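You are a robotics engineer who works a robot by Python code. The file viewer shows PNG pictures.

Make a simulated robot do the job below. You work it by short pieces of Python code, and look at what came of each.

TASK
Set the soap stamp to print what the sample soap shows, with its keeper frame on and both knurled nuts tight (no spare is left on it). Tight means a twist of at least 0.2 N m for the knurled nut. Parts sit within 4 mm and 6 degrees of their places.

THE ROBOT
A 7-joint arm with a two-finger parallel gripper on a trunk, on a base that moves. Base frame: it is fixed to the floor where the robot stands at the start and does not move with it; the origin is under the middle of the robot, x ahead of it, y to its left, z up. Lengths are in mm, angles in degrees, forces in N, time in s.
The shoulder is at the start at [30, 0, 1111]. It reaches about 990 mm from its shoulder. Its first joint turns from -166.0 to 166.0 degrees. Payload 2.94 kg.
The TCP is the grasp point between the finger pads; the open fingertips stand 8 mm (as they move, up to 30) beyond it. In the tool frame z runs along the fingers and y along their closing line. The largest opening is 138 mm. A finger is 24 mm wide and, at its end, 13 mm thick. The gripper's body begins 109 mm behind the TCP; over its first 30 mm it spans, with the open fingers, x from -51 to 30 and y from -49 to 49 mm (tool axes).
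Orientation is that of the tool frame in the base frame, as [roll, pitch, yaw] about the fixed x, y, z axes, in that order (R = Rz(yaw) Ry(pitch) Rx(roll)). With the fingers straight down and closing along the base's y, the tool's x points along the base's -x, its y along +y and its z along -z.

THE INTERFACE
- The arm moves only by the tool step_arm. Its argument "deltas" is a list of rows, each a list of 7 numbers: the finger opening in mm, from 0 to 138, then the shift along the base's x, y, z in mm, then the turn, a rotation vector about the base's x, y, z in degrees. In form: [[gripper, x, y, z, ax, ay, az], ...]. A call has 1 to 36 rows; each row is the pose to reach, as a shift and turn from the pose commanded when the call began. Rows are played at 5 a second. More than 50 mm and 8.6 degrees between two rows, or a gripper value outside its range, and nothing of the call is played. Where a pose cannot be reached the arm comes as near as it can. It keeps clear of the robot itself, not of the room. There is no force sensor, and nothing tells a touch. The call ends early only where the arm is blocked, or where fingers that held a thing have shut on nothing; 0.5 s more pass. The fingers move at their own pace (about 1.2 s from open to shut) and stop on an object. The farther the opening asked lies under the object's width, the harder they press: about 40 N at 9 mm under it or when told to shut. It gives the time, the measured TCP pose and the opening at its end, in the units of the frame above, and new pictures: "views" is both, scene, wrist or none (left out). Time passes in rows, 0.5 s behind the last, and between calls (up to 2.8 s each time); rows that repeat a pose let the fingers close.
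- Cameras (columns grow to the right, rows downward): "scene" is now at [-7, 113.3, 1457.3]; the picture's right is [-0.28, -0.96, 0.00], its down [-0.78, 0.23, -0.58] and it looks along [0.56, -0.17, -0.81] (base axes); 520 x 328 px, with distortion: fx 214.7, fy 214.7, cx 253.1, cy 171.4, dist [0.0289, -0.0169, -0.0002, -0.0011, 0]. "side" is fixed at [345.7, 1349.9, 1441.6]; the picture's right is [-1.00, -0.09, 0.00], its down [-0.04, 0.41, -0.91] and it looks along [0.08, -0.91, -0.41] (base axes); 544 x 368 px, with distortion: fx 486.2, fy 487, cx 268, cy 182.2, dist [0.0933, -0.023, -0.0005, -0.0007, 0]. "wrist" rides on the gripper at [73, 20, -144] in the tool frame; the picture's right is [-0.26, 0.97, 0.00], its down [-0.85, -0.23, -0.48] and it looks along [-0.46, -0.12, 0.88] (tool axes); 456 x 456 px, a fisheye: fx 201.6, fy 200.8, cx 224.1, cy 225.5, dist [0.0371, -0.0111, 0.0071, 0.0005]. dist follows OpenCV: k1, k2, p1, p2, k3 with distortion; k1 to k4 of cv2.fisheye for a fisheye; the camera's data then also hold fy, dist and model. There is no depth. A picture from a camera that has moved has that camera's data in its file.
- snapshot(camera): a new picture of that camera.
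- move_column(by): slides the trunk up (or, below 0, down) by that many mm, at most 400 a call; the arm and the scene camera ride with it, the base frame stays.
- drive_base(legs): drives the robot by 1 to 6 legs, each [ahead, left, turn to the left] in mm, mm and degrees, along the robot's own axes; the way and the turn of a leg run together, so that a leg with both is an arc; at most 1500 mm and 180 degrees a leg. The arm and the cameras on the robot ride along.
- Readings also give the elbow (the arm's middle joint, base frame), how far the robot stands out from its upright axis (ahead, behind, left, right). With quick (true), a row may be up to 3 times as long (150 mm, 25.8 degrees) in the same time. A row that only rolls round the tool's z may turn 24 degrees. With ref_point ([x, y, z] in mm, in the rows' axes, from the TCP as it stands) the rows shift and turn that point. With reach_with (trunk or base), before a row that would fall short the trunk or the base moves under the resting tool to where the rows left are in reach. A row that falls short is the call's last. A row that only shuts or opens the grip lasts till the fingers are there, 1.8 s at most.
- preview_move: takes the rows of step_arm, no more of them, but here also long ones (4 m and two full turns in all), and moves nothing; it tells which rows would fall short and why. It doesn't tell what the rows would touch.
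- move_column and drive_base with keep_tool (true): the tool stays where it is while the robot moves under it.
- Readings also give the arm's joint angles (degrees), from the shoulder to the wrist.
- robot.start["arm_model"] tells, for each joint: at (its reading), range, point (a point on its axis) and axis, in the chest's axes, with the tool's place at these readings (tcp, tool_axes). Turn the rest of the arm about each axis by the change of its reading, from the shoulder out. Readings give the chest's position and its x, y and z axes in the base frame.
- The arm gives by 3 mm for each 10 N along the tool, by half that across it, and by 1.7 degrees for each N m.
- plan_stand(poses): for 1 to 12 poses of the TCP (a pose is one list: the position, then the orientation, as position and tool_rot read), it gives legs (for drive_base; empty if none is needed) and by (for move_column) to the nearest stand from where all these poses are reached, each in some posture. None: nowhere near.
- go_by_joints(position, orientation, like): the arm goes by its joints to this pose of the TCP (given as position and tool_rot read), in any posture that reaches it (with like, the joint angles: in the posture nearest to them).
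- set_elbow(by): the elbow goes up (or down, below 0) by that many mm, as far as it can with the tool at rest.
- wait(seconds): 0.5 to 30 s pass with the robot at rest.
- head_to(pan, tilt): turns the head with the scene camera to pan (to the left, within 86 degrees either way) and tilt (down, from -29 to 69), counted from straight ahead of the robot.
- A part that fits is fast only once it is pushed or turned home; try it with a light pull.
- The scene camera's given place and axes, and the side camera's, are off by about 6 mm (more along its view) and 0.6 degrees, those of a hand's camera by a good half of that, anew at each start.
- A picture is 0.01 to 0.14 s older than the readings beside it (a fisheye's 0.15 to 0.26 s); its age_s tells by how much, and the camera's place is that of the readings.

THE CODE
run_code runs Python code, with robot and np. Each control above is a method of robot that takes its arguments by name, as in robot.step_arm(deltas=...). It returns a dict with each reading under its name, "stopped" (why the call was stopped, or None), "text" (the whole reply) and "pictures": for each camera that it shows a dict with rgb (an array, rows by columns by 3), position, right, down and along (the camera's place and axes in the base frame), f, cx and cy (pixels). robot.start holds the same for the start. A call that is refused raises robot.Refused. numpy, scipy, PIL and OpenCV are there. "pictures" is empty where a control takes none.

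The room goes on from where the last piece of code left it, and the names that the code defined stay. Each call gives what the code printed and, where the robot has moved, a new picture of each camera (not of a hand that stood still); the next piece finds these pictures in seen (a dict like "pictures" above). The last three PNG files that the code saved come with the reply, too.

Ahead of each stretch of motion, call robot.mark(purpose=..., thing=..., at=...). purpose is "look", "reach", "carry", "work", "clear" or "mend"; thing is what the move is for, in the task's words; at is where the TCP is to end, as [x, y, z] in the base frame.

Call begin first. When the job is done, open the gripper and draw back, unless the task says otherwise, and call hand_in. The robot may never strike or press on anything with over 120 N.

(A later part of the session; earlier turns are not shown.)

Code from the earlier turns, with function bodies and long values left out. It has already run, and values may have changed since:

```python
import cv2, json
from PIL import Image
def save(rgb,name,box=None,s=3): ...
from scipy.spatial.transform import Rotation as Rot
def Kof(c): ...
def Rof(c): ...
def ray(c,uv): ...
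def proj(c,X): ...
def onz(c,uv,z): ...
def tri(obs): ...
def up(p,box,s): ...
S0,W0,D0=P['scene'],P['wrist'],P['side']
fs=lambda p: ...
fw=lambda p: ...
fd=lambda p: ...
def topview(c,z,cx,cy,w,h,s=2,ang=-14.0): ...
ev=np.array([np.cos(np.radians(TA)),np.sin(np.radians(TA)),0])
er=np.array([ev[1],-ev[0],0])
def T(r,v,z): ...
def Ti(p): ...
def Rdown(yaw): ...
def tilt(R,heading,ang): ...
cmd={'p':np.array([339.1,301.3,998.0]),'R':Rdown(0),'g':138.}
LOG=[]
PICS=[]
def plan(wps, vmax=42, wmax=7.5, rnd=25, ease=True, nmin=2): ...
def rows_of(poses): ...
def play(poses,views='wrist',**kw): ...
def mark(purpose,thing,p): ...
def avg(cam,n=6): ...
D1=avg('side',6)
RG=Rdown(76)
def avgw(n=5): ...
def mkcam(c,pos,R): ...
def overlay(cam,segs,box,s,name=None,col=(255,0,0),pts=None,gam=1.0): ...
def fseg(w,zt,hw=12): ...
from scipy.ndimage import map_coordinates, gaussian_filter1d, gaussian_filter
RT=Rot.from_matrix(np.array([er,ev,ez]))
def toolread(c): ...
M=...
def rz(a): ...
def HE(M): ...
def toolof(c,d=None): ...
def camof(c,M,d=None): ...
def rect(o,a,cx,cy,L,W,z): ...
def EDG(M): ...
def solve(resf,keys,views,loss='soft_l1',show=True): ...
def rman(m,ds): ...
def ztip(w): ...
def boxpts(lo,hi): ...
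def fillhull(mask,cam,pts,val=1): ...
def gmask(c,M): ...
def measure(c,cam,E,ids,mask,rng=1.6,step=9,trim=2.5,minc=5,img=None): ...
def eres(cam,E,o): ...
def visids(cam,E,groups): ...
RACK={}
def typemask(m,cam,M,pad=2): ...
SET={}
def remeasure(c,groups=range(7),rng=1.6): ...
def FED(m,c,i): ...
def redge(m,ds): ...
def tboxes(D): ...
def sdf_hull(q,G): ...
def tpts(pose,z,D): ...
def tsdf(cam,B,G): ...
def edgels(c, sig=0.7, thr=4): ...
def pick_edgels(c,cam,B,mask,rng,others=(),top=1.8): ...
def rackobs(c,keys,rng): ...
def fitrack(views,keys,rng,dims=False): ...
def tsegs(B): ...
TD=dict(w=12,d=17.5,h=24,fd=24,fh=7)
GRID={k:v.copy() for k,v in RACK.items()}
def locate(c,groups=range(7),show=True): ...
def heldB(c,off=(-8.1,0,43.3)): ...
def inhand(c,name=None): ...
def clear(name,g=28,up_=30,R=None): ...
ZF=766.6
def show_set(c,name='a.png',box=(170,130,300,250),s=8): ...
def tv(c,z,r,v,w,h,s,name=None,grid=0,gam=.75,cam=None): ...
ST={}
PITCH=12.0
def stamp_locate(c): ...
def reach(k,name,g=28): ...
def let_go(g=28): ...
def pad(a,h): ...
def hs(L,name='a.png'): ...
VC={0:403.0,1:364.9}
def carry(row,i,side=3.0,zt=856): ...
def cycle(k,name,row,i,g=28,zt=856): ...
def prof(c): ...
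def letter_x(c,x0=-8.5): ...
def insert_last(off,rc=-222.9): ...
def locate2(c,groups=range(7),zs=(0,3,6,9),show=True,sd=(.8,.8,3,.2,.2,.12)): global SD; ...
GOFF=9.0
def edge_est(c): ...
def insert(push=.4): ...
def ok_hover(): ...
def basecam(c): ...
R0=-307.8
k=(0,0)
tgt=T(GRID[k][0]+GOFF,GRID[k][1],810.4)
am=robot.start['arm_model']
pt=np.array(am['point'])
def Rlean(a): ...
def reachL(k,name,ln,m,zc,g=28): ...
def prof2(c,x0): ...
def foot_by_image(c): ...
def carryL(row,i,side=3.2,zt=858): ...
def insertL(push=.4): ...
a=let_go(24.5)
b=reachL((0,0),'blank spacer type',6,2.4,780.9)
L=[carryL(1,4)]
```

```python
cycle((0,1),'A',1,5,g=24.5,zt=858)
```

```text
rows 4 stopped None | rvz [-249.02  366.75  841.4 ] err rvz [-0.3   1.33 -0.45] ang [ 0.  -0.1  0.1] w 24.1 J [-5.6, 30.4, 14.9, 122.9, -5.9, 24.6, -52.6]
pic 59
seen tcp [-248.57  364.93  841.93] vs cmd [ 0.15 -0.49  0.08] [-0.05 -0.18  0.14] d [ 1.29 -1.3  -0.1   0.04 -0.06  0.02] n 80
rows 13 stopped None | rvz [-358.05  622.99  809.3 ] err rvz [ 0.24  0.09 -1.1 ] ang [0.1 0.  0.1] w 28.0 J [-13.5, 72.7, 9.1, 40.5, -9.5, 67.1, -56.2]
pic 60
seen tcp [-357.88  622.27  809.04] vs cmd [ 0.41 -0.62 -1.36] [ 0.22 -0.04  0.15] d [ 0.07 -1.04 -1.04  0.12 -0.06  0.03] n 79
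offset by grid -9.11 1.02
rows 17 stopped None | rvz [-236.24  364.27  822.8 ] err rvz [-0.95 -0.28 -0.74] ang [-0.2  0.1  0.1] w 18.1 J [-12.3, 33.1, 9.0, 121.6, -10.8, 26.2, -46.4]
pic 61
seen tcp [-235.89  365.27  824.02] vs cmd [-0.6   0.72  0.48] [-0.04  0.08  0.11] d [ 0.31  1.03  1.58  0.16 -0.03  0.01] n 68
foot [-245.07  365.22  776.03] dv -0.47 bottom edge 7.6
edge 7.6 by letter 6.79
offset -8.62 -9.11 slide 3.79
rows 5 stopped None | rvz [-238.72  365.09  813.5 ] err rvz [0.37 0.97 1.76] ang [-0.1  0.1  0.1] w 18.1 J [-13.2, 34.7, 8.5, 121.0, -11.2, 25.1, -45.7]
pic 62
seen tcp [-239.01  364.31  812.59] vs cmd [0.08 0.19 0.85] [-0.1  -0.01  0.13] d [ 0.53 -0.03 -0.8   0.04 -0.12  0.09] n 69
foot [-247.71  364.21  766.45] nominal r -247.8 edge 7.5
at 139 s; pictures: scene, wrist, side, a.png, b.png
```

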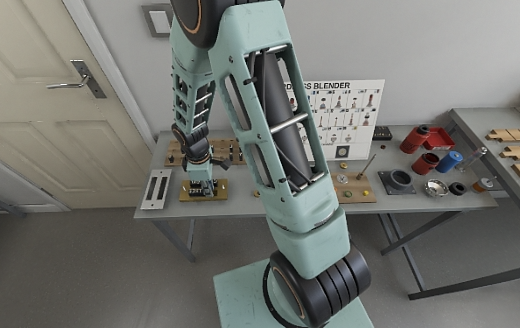

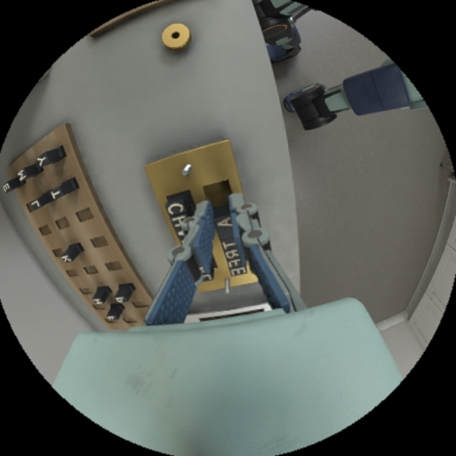

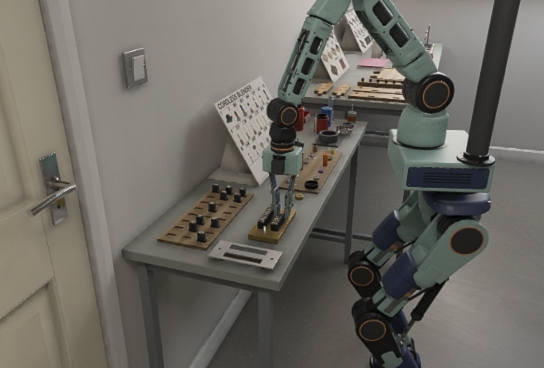

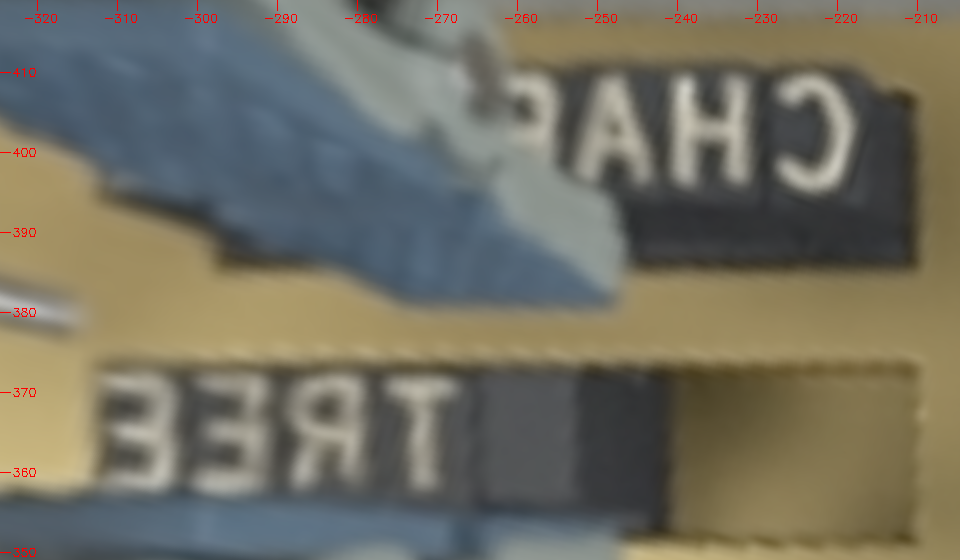

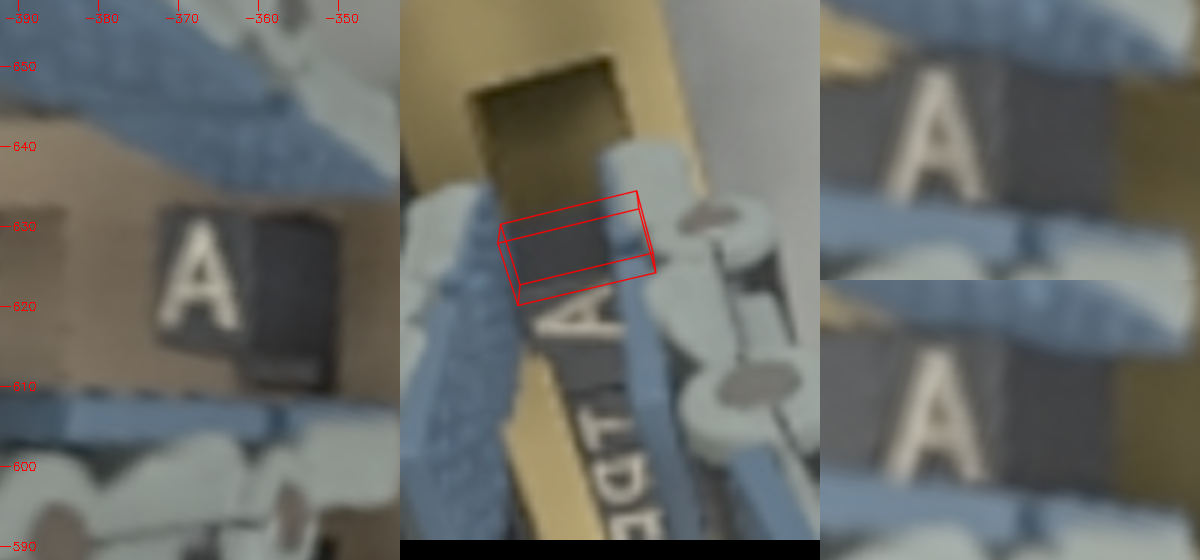

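```python
a=let_go(24.5); b=reachL((0,7),'letter type E',-7,4.2,779.7); hs([a,b])
```

```text
rows 4 stopped None | rvz [-239.93  363.35  841.8 ] err rvz [-0.85 -0.78  0.06] ang [-0.1  0.1  0.1] w 23.8 J [-12.0, 30.6, 10.0, 121.3, -10.2, 28.9, -46.5]
pic 63
seen tcp [-238.95  364.    841.67] vs cmd [ 0.13 -0.12 -0.07] [-0.04  0.09  0.08] d [ 0.96  0.32 -0.09  0.14 -0.05  0.01] n 72
rows 13 stopped None | rvz [-120.97  620.77  811.2 ] err rvz [-0.13  0.07  0.26] ang [-0.1  -0.    0.09] w 27.9 J [2.8, 56.9, 4.5, 73.3, -13.3, 52.5, -67.9]
pic 64
seen tcp [-121.08  620.43  811.9 ] vs cmd [-0.23 -0.28  0.96] [-0.08  0.03  0.12] d [-0.3  -0.64  0.88  0.05 -0.03  0.02] n 46
foot in tool [-12.13  -0.56  47.88] margin 3.95553810251738
at 143 s; pictures: scene, wrist, side, a.png
```

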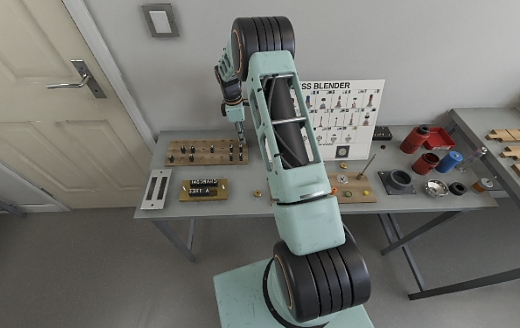

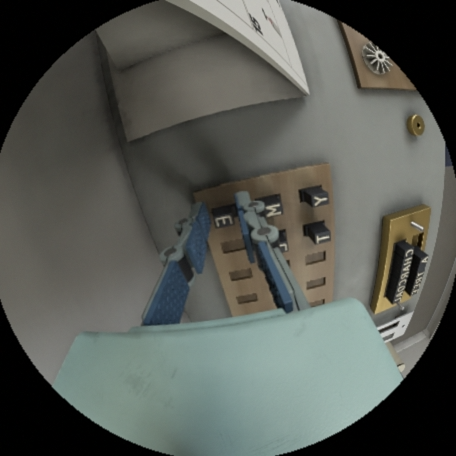

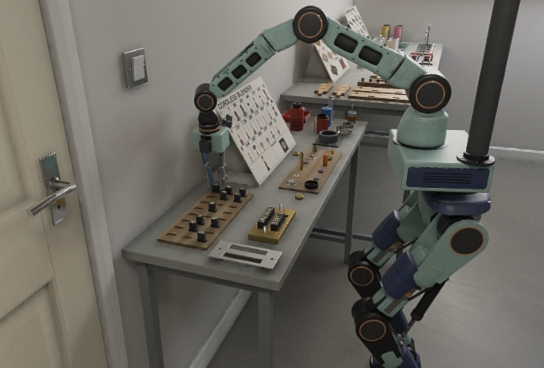

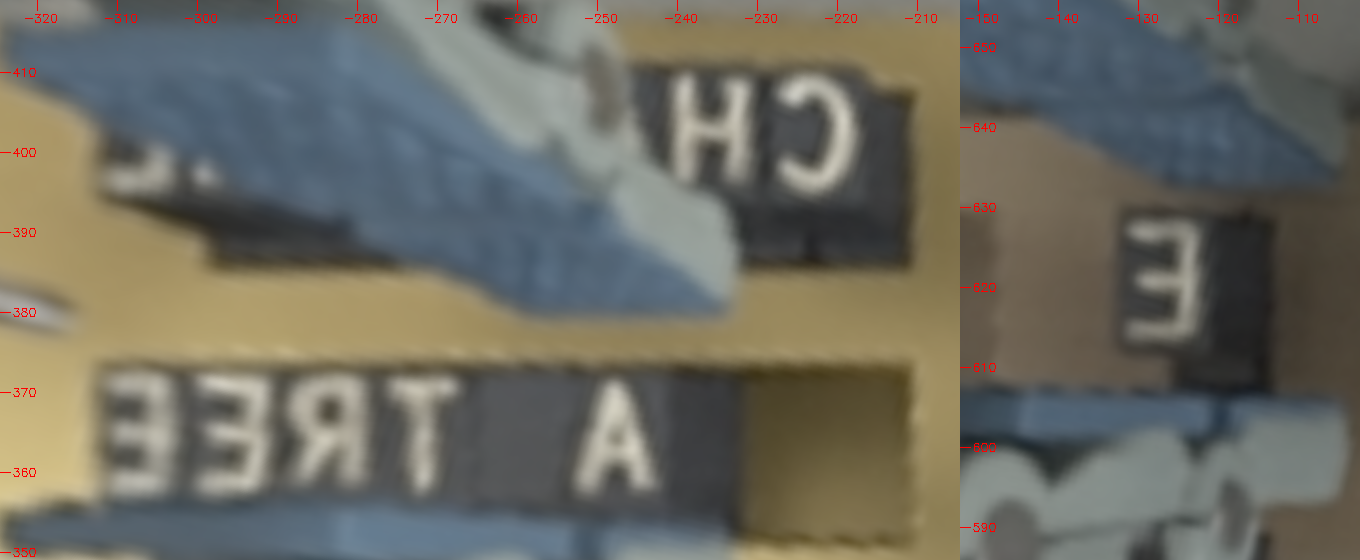

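```python
L=[carryL(1,6)]
if LOG[-1][1]['stopped'] is None and 17<LOG[-1][1]['width']<19 and abs(ST['s'])<1.3 and abs(ST['foot'][1]-VC[1])<2: L.append(insertL(.7))
hs(L)
```

```text
rows 16 stopped None | rvz [-226.76  364.26  826.5 ] err rvz [-0.76 -0.39  0.1 ] ang [-0.1  -0.1   0.09] w 18.2 J [-18.6, 33.9, 5.0, 118.7, -15.6, 32.6, -39.6]
pic 65
seen tcp [-227.19  364.18  826.56] vs cmd [-1.19 -0.47  0.16] [-0.07 -0.06  0.08] d [-0.31 -0.09  0.14  0.07 -0.02 -0.04] n 69
foot [-232.79  364.12  777.55] image shift 0.68
slide 3.71
rows 5 stopped None | rvz [-230.57  365.48  814.1 ] err rvz [-0.86  0.26 -0.7 ] ang [ 0.  -0.1  0.1] w 18.2 J [-19.3, 35.7, 4.7, 118.2, -16.0, 31.4, -38.8]
pic 66
seen tcp [-230.43  365.31  814.49] vs cmd [-0.73  0.09 -0.31] [-0.07 -0.1   0.07] d [ 0.29 -0.01  0.31  0.01 -0.06 -0.03] n 73
foot [-236.01  365.25  765.48] nominal r -235.8 shift 0.57
at 149 s; pictures: scene, wrist, side, a.png
```

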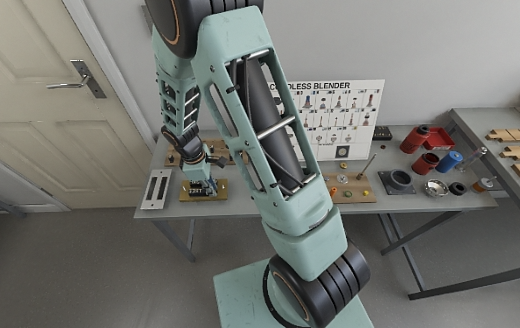

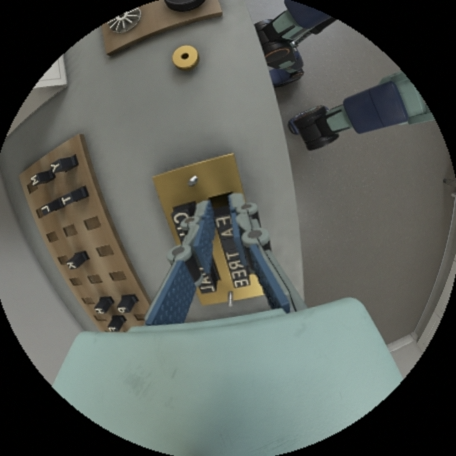

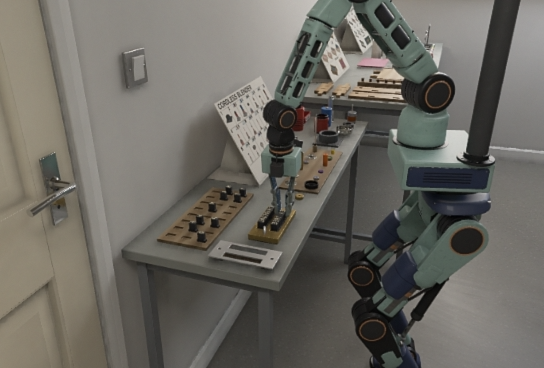

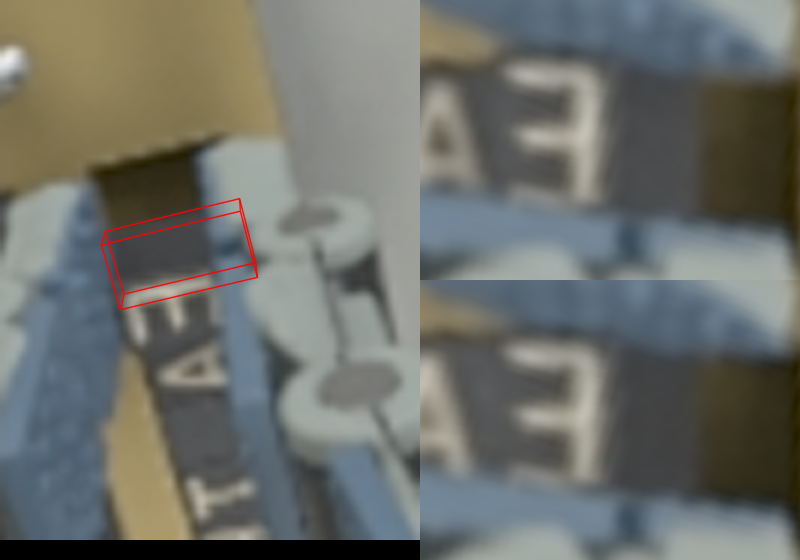

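```python
a=let_go(24.5); GOFF=8.5; b=reach((2,6),'T'); hs([a,b])
if LOG[-1][1]['stopped'] is None and -9.4<ST['off']<-6.6:
    L=[carry(1,7,side=2.7,zt=858)]; c=PICS[-1]; print(letter_x(c)); L.append(inhand(c)); L.append(tv(c,M['sz'],-215,370,60,50,10,None,5)); hs(L,'b.png')
```

```text
rows 4 stopped None | rvz [-229.86  365.96  845.3 ] err rvz [-0.16  0.74  0.5 ] ang [ 0.  -0.   0.1] w 24.0 J [-18.2, 31.5, 5.9, 118.3, -14.9, 35.4, -40.2]
pic 67
seen tcp [-230.56  365.7   843.81] vs cmd [-0.86  0.48 -0.99] [-0.04 -0.01  0.14] d [-0.1  -0.7  -2.06 -0.01 -0.04  0.03] n 69
rows 10 stopped None | rvz [-160.54  530.21  809.2 ] err rvz [-0.83  1.3  -1.2 ] ang [-0.1  0.2  0. ] w 27.9 J [4.3, 46.2, 10.0, 96.3, -11.4, 38.5, -64.5]
pic 68
seen tcp [-160.3   529.85  809.66] vs cmd [-0.58  0.95 -0.74] [-0.02  0.02 -0.02] d [ 0.5  -0.49 -0.81  0.08 -0.1  -0.01] n 43
offset by grid -7.62 -0.55
rows 13 stopped None | rvz [-213.71  365.66  823.8 ] err rvz [-0.62  1.11 -0.36] ang [-0.1  0.2  0.1] w 17.9 J [-8.6, 31.8, 10.2, 123.9, -12.3, 25.2, -47.6]
pic 69
seen tcp [-213.57  364.66  824.83] vs cmd [-0.48  0.11  0.68] [-0.05  0.16  0.09] d [ 0.14 -0.87  0.68  0.08 -0.04  0.05] n 72
foot [-221.32  364.61  776.85] dv 0.14 bottom edge 10.4
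-4.9
at 156 s; pictures: scene, wrist, side, a.png, b.png
```

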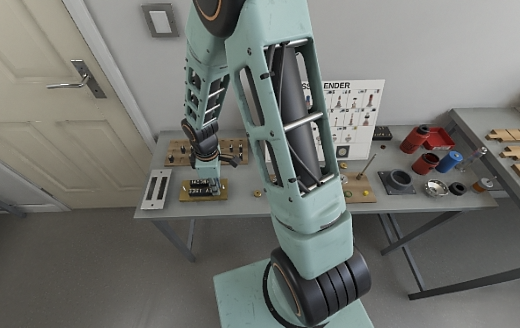

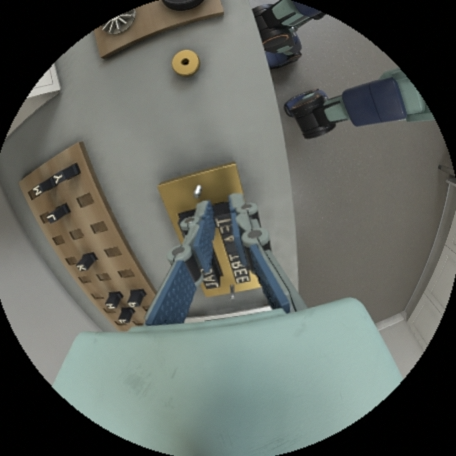

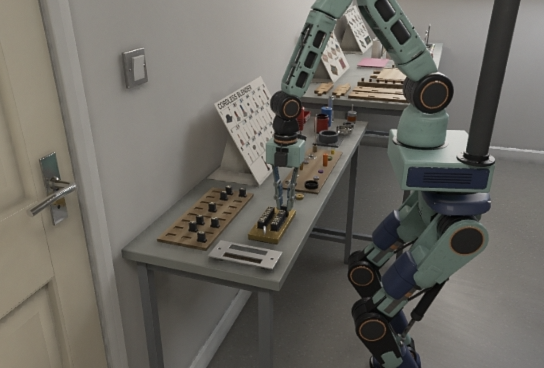

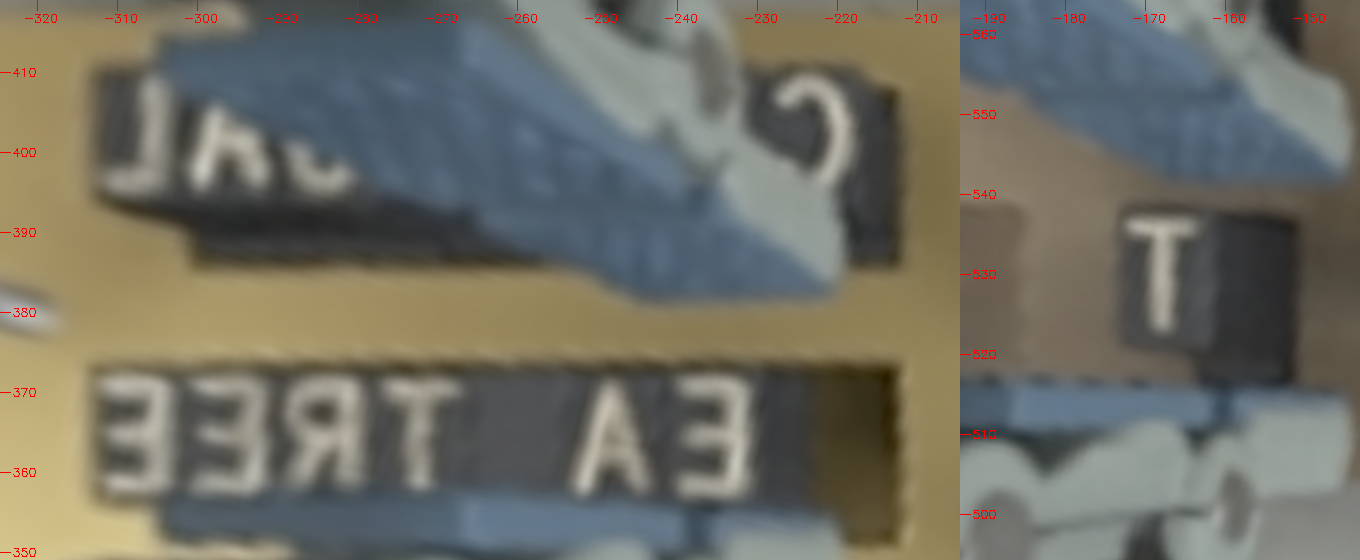

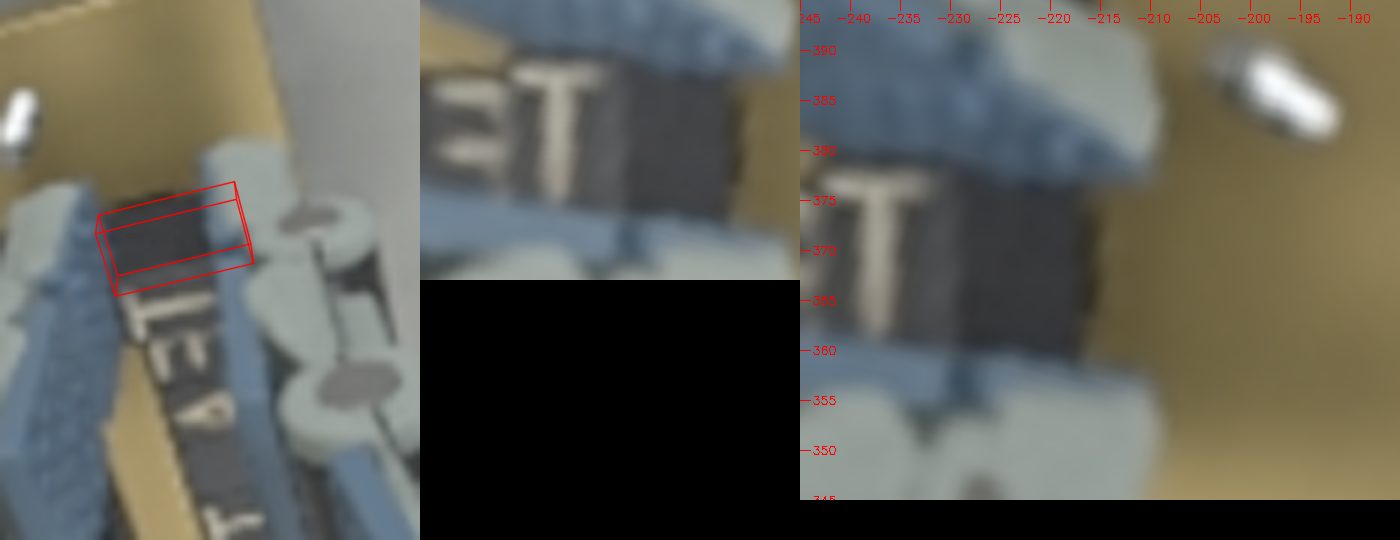

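```python
def inh(c,s=16):
    cam=mkcam(c,*HE(M)); X,Y=np.meshgrid(np.arange(-26,18,1/s),np.arange(-12,12,1/s))
    q=proj(cam,np.stack([X,Y,np.full_like(X,19)],-1)).astype(np.float32)
    a=(255*np.clip(cv2.remap(c['flt'],q[...,0],q[...,1],cv2.INTER_CUBIC)/150,0,1)**.8).astype(np.uint8)
    for x in range(-25,18,5): cv2.line(a,((x+26)*s,0),((x+26)*s,14),(255,0,0)); cv2.putText(a,str(x),((x+26)*s-8,26),0,.4,(255,0,0))
    return a
Image.fromarray(np.vstack([np.hstack([inh(PICS[52]),inh(PICS[68])]),np.hstack([inh(PICS[53]),inh(PICS[69])])])).save('a.png')
print(letter_x(PICS[69]))
```

```text
-4.9
at 156 s; pictures: a.png
```

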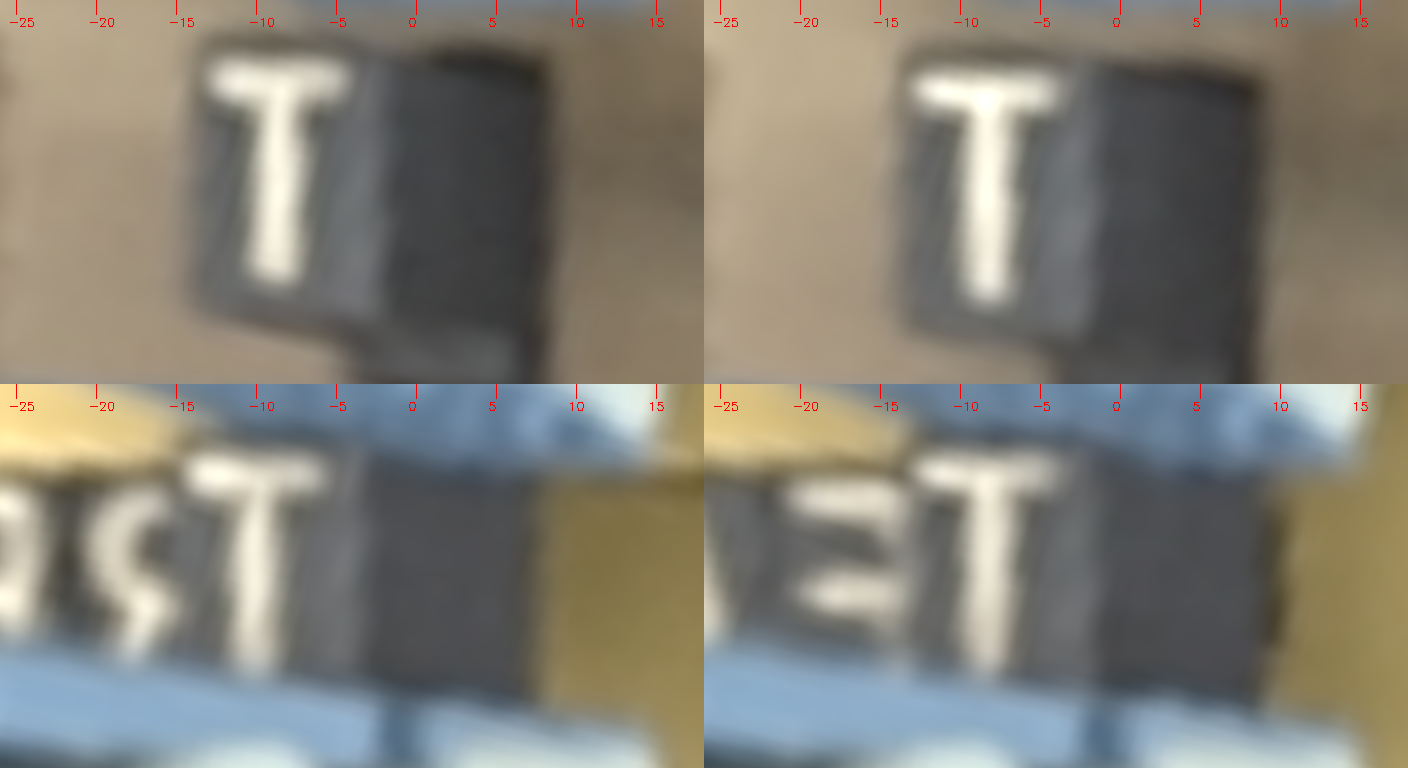

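```python
q=Ti(cmd['p']); rf=q[0]-1.6; v=q[1]-.1; z=ST['seat']
play([(T(rf,v,q[2]-.5),RG,12),(T(rf,v,z+7.5),RG,12),(T(rf,v,z+5),RG,12),(T(rf,v,z+2),RG,12),(T(rf,v,z-.7),RG,12)])
c=avgw(5); c['held']=1; p,Q=locate2(c,zs=(0,3,6)); ft=p+Q.apply([-7.25,0,46.8]); print('foot',ft); SET[1,7]=np.r_[ft[:2],0]
hs([inh(PICS[-2]),inh(c)])
```

```text
rows 5 stopped None | rvz [-215.84  365.54  813.9 ] err rvz [-1.16  1.09  1.24] ang [-0.2  0.2  0.1] w 17.9 J [-9.4, 33.6, 9.6, 123.6, -12.7, 23.8, -47.0]
pic 70
seen tcp [-215.57  364.42  814.42] vs cmd [-0.88 -0.03  1.77] [-0.1   0.08  0.09] d [ 0.73 -0.9   0.81  0.14 -0.1   0.03] n 75
foot [-222.88  364.33  767.63]
at 157 s; pictures: scene, wrist, side, a.png
```

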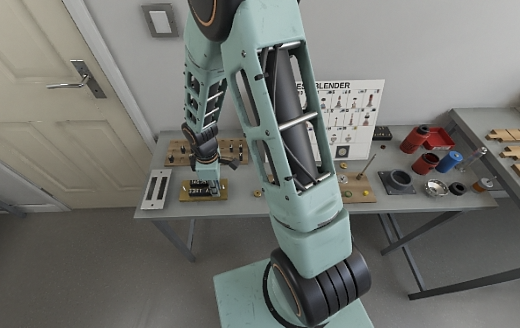

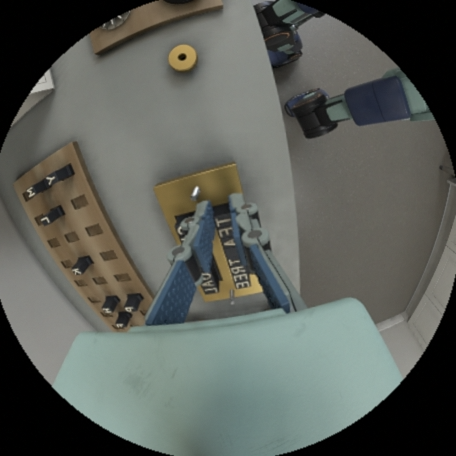

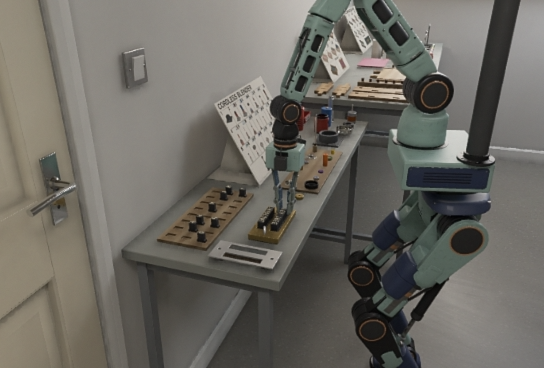

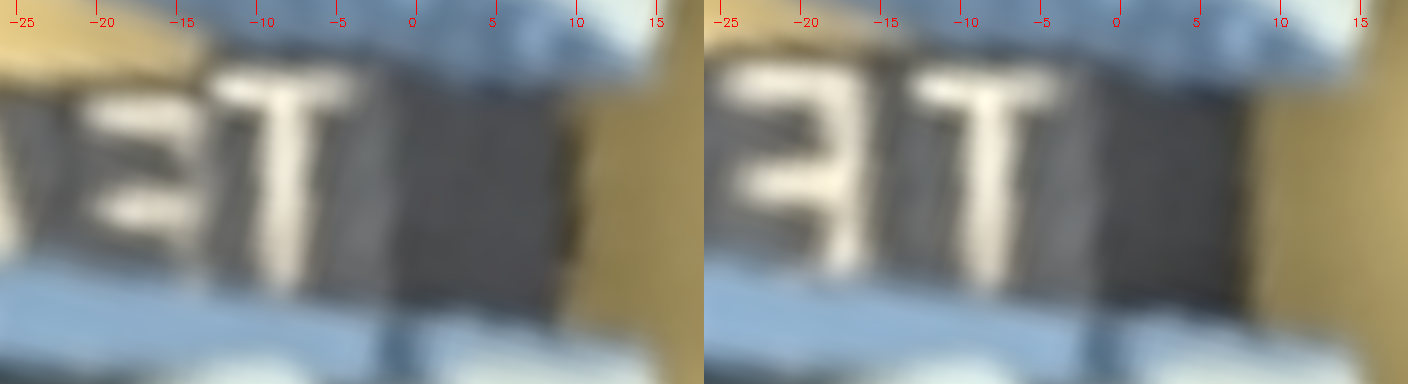

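```python
ims=[]
for i in(13,40,56,43):
    c=PICS[i]; ims.append(tv(c,M['kz'],-436,398,96,190,4,None,20,gam=.8))
hs(ims)
c=PICS[40]; cam=camof(c,M); q=proj(cam,EDG(M)[32:36,0]); lo=q.min(0).astype(int)-14; hi=q.max(0).astype(int)+10
overlay(cam,[],(lo[0],lo[1],hi[0],hi[1]),10,'b.png',gam=.7)
overlay(D1,[],(203,235,288,275),16,'c.png',gam=.6);
```

```text
at 157 s; pictures: a.png, b.png, c.png
```

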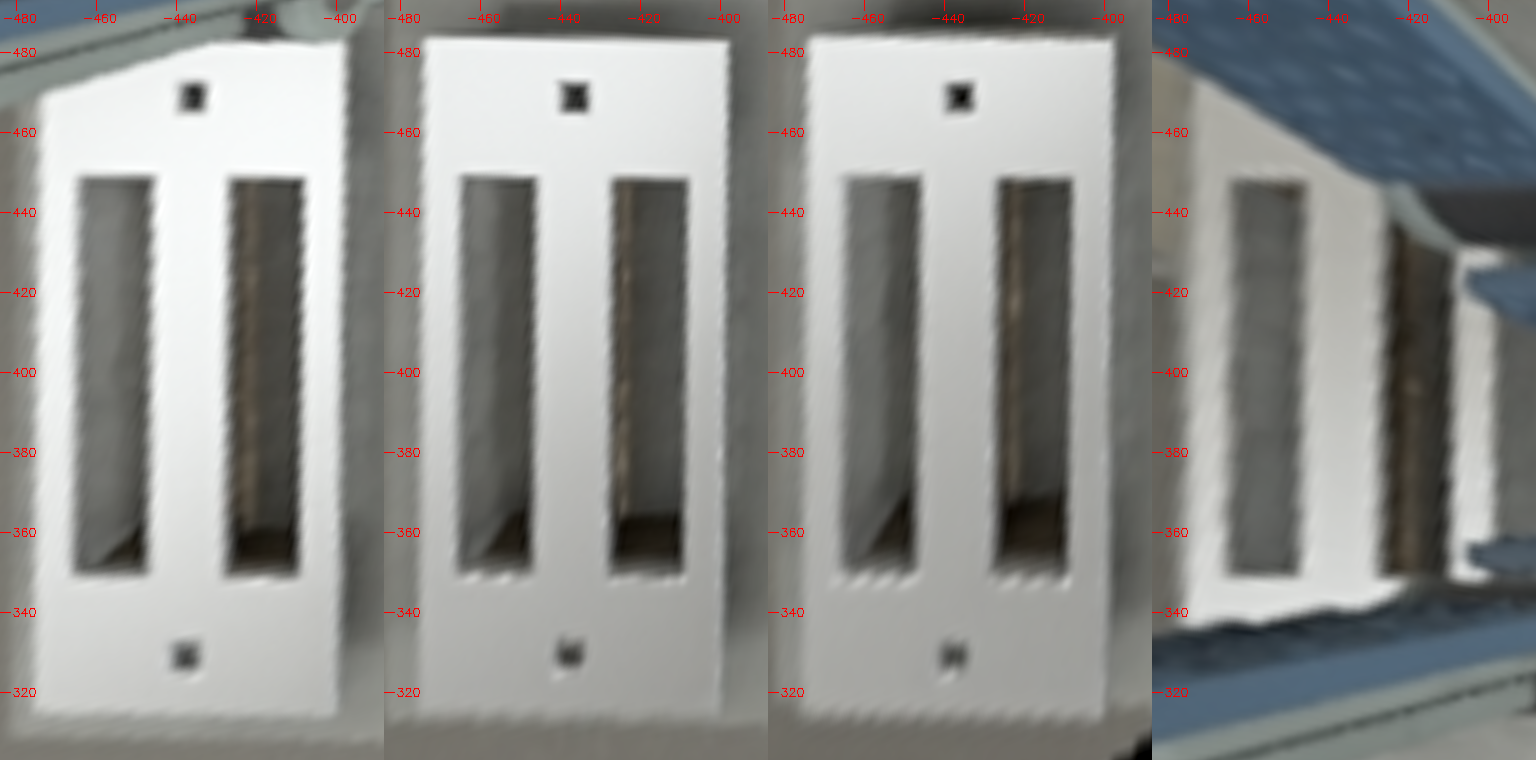

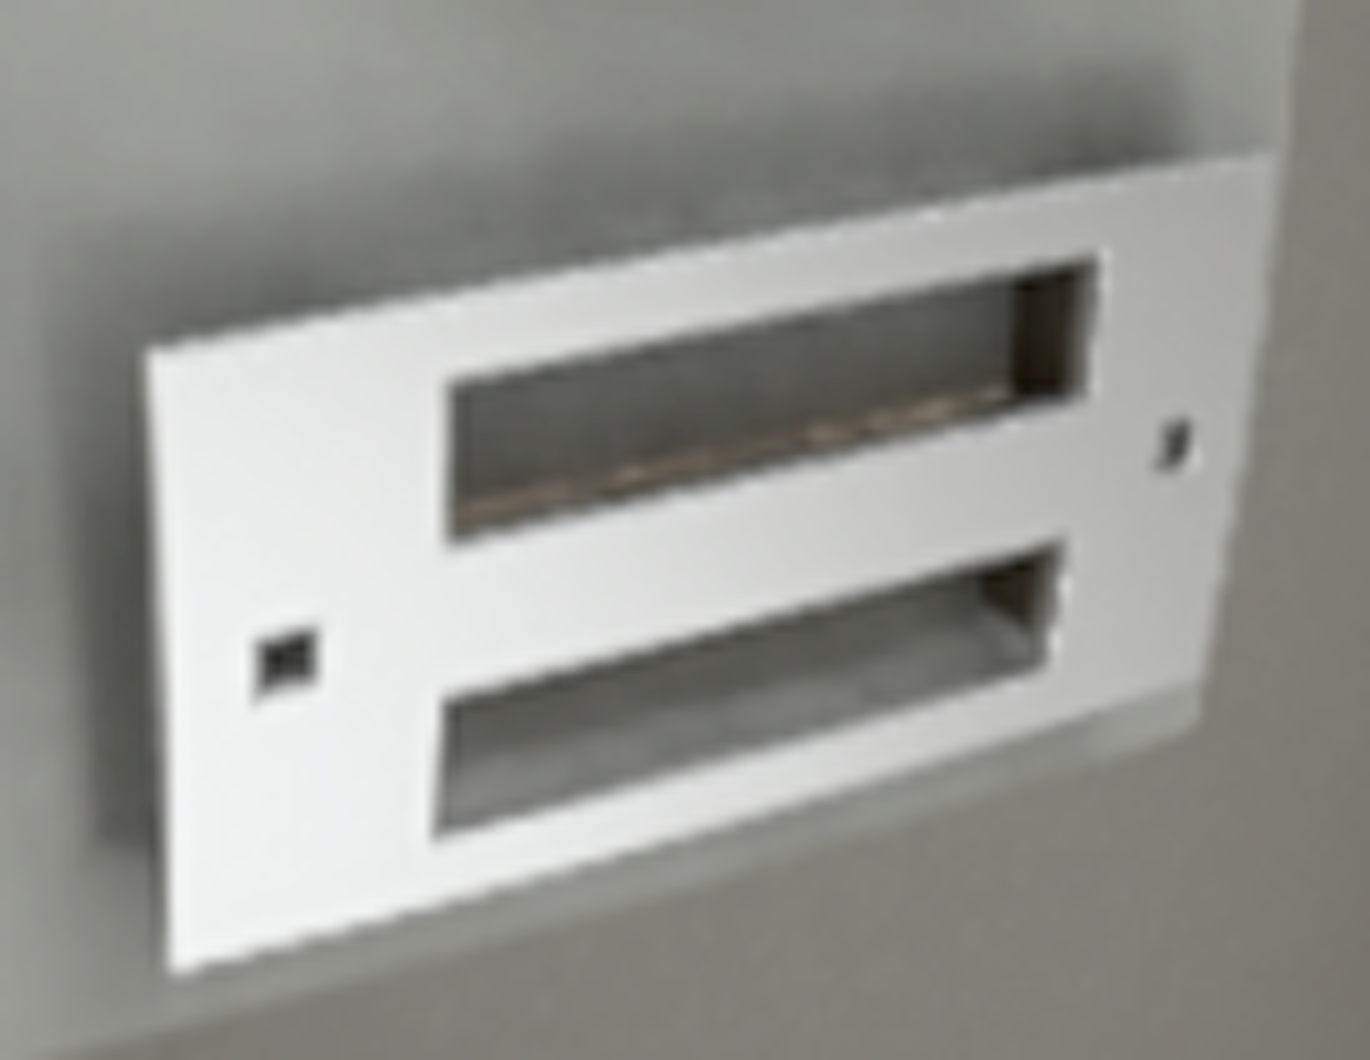

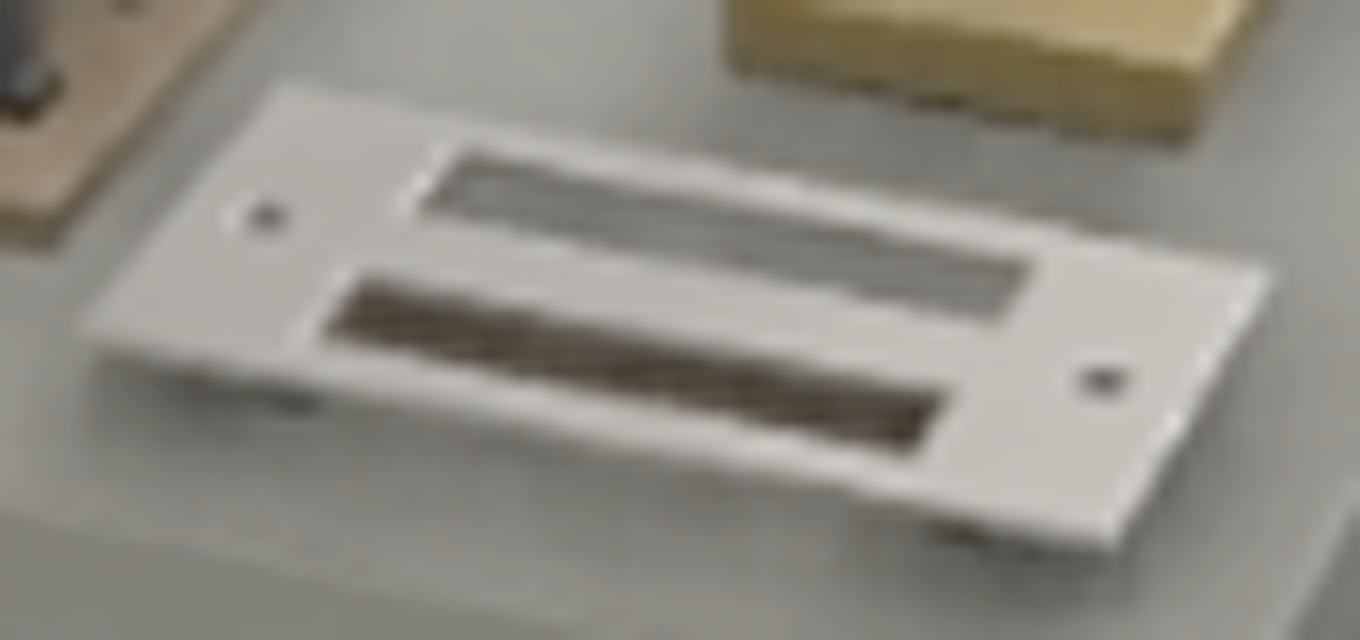

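```python
a=let_go(24.5); Image.fromarray(a).save('a.png')
RK=Rdown(-14-.85); tgt=T(M['kr']+.1,M['kv'],793.8)
mark('reach','keeper frame',tgt)
pl=plan([(tgt+[0,0,46],RK,92),(tgt,RK,92)],vmax=32,wmax=8.3,rnd=15)
pl=pl[:-1]+[(tgt+[0,0,1.5],RK,92),pl[-1]]
play(pl); c=avgw(6); locate(c)
overlay(camof(c,M),EDG(M)[32:],(120,70,340,310),5,'b.png',gam=.9,pts=c['eo'][:,2:4])
tv(c,ZF+30.3,-264.7,384,130,80,8,'c.png',10);
```

```text
rows 4 stopped None | rvz [-217.69  363.43  843.8 ] err rvz [-3.   -1.02  1.14] ang [-0.   0.2 -0. ] w 24.1 J [-9.7, 28.9, 9.5, 123.9, -9.5, 27.8, -49.6]
pic 71
seen tcp [-215.56  363.52  841.17] vs cmd [-0.88 -0.93 -1.48] [-0.04  0.09  0.06] d [ 2.2   0.01 -2.26  0.01 -0.06  0.04] n 79
rows 16 stopped None | rvz [-438.18  399.56  794.4 ] err rvz [-1.6   1.09  0.6 ] ang [-0.1  -0.2   0.05] w 91.7 J [-43.1, 53.2, -11.6, 85.2, 13.7, 43.1, 40.9]
pic 72
seen tcp [-437.43  397.07  794.41] vs cmd [-0.85 -1.41  0.61] [-0.14 -0.36  0.15] d [ 0.1  -1.39 -0.11 -0.01 -0.32  0.21] n 112
at 162 s; pictures: scene, wrist, side, a.png, b.png, c.png
```

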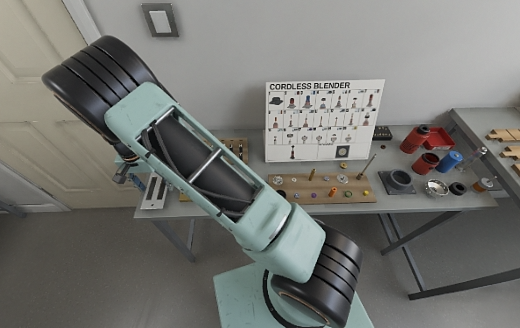

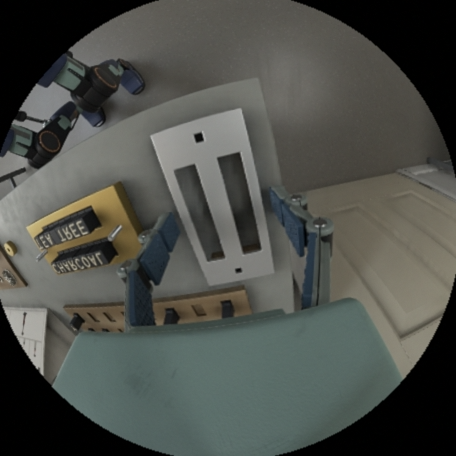

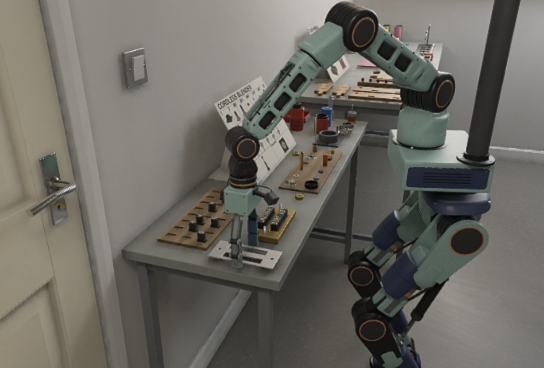

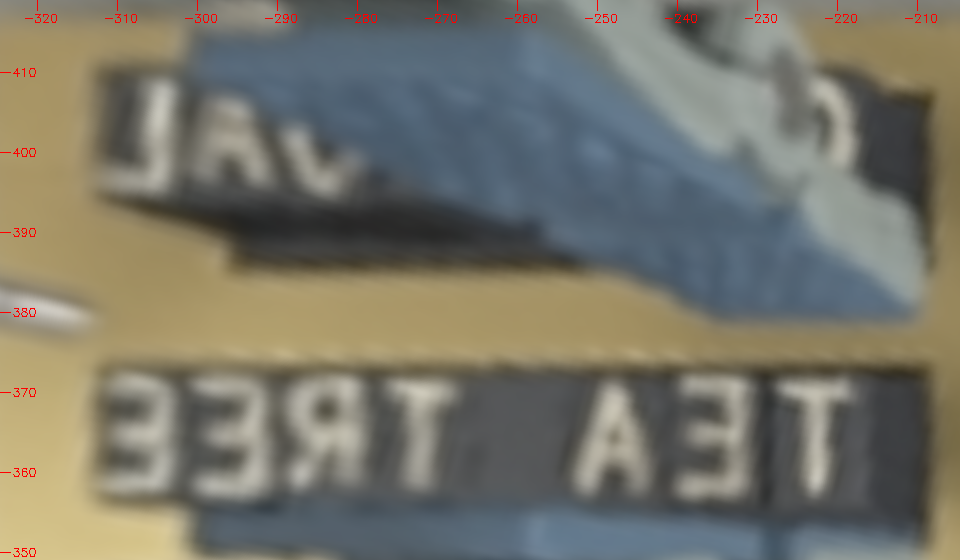

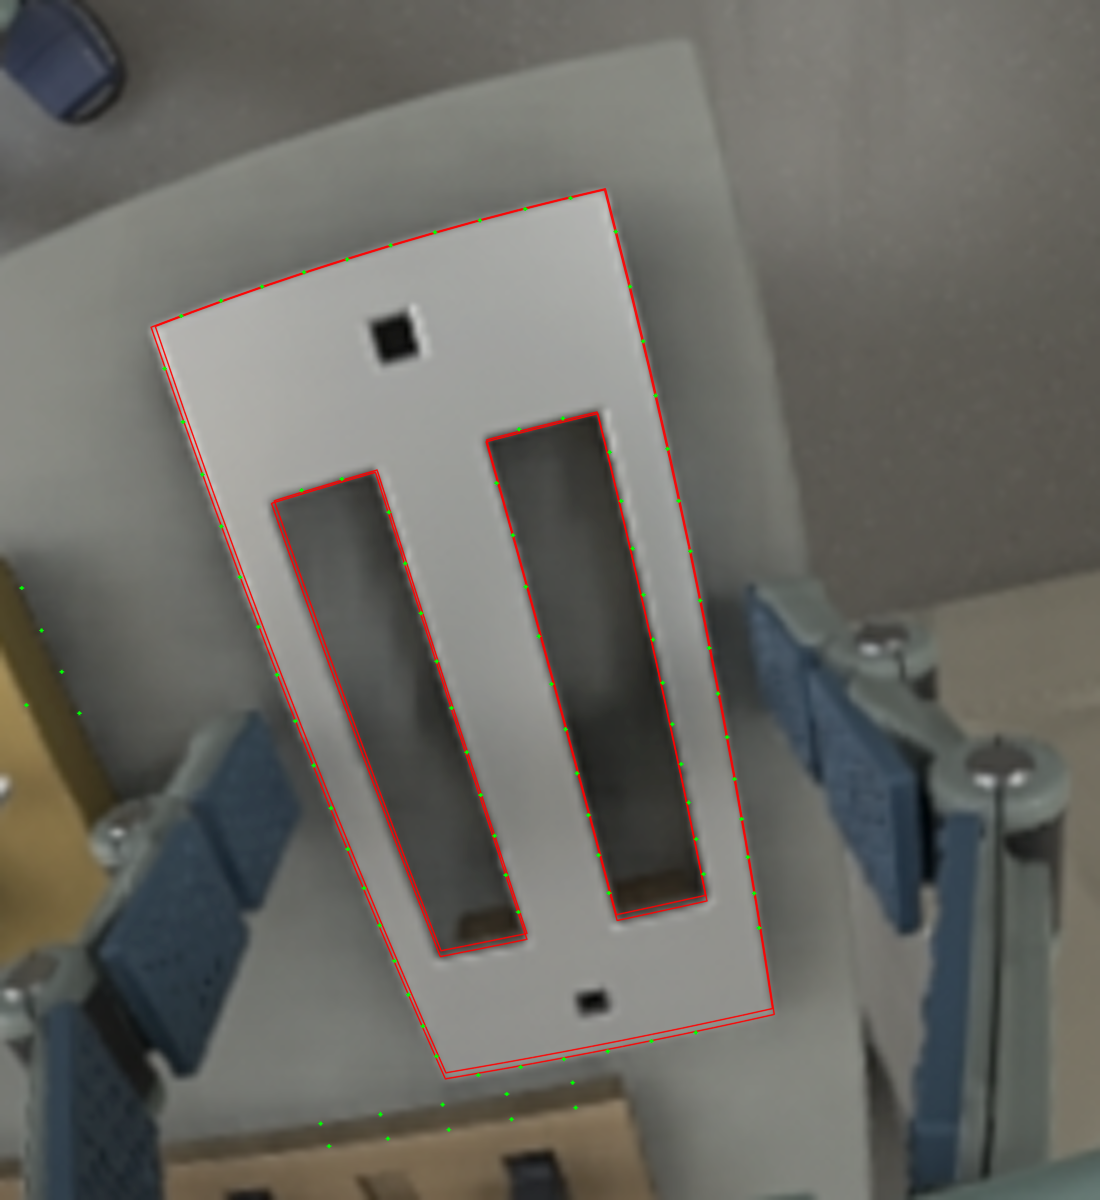

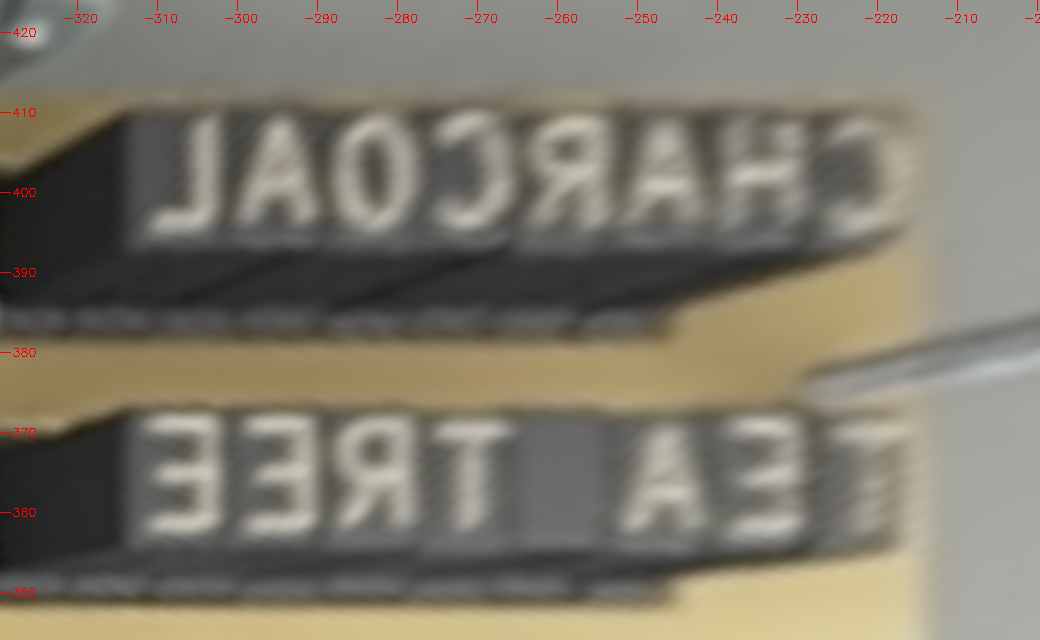

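```python
import time
Mold=dict(M); t0=time.time()
VW=[W0]+[PICS[i] for i in(1,2,3,4,6,9,13,19,21,27,29,40,42,46,56,58,66,72)]
SD=np.array([.6,.6,1.0,.08,.08,.08]); SD0=SD.copy()
s=solve(redge,list(M),VW,'cauchy',True); print(time.time()-t0)
c=PICS[72]; p,R=locate(c); print('keeper in tool',R.inv().apply(np.array([M['kr'],M['kv'],M['kz']])-p))
```

```text
rms 0.79 2246 hx=0.21(0.23) hy=2.15(0.16) hz=-0.60(0.57) ha=0.05(0.03) hb=-0.10(0.03) hc=-0.24(0.06) sr=-264.82(0.24) sv=383.88(0.19) sa=-0.05(0.06) sz=775.73(0.61) sL=169.86(0.19) sW=82.98(0.10) cL=97.83(0.15) cW=25.72(0.06) cP=38.02(0.06) cD=9.66(0.06) tz=758.92(0.61) br=-267.34(0.28) bv=576.47(0.21) ba=-0.77(0.06) bz=767.82(0.61) bL=335.34(0.42) bW=143.72(0.18) kr=-437.30(0.28) kv=398.81(0.23) ka=89.23(0.07) kz=774.25(0.61) kL=169.15(0.24) kW=75.89(0.12) wL=100.34(0.19) wW=19.19(0.07) wP=37.87(0.07) fw=23.18(0.22) w0=138.28(0.39) z0=7.91(0.35) p0=0.21(0.26) w1=81.64(0.31) z1=26.20(0.67) p1=0.53(0.25) w2=40.38(0.21) z2=29.82(0.55) p2=0.28(0.25) w3=29.09(0.29) z3=30.22(0.49) p3=0.25(0.27)
  d [-1.22  0.09 -0.09 -0.01  0.11 -0.02]
  d [ 0.01  0.37 -0.62 -0.15  0.07 -0.1 ]
  d [-0.13 -0.17 -1.03  0.02  0.03  0.03]
  d [-0.44  0.16  0.19  0.1   0.01 -0.04]
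  d [-0.18 -0.35 -0.47  0.12 -0.01 -0.02]
  d [-0.27  0.31  0.74 -0.08 -0.01 -0.02]
  d [-0.06 -0.26 -0.79  0.12  0.11 -0.02]
  d [ 0.03  0.62  1.04 -0.08  0.04  0.01]
  d [-0.26  0.34  0.47 -0.1  -0.06 -0.07]
  d [ 0.51 -0.63  1.15  0.03  0.03  0.01]
  d [ 0.13  0.7   0.56 -0.11 -0.1  -0.08]
  d [ 0.45 -0.57 -1.22  0.14 -0.    0.02]
  d [ 1.03 -0.03  0.19  0.16  0.02  0.05]
  d [ 0.39 -0.36 -0.22 -0.02 -0.06  0.08]
  d [ 0.72 -0.63  0.71  0.   -0.1   0.01]
  d [-0.31  0.47  0.15  0.01  0.04  0.05]
  d [ 0.08  0.75 -0.49 -0.07 -0.12 -0.07]
  d [-0.19  0.22 -0.   -0.04 -0.02 -0.06]
  d [-0.3  -1.02 -0.26  0.11 -0.09  0.28]
4.844573736190796
seen tcp [-437.82  397.43  794.19] vs cmd [-1.24 -1.05  0.39] [ 0.02 -0.12  0.22] d [-0.29 -1.03 -0.33  0.15 -0.08  0.28] n 117
keeper in tool [-1.37 -0.47 19.95]
at 162 s; pictures: none, as the robot has not moved
```

```python
p0=cmd['p'].copy(); RS=Rdown(76-.1); tgt=T(M['sr']+1.4+.4,M['sv'],824.5)
mark('carry','keeper frame',T(M['sr']+1.4,M['sv'],803.5))
pl=plan([(p0+[0,0,42],RK,69),(tgt+[0,0,16],RS,69),(tgt,RS,69)],vmax=26,wmax=7.5,rnd=14)
pl=[(p0,RK,69)]+[(p,R,69) for p,R,g in pl[:-1]]+[(tgt+[0,0,1],RS,69),(tgt,RS,69)]
play(pl); c=avgw(8)
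save(c['rgb'],'a.png',(130,70,310,310),5)
D5=avg('side',5); overlay(D5,[],(225,185,305,255),12,'b.png',gam=.7);
```

```text
rows 19 stopped None | rvz [-264.9   385.36  825.  ] err rvz [-1.87  1.48  0.5 ] ang [-0.  -0.1 -0.1] w 75.3 J [-13.8, 35.7, 9.7, 115.2, -11.4, 29.9, -44.2]
pic 73
at 166 s; pictures: scene, wrist, side, a.png, b.png
```

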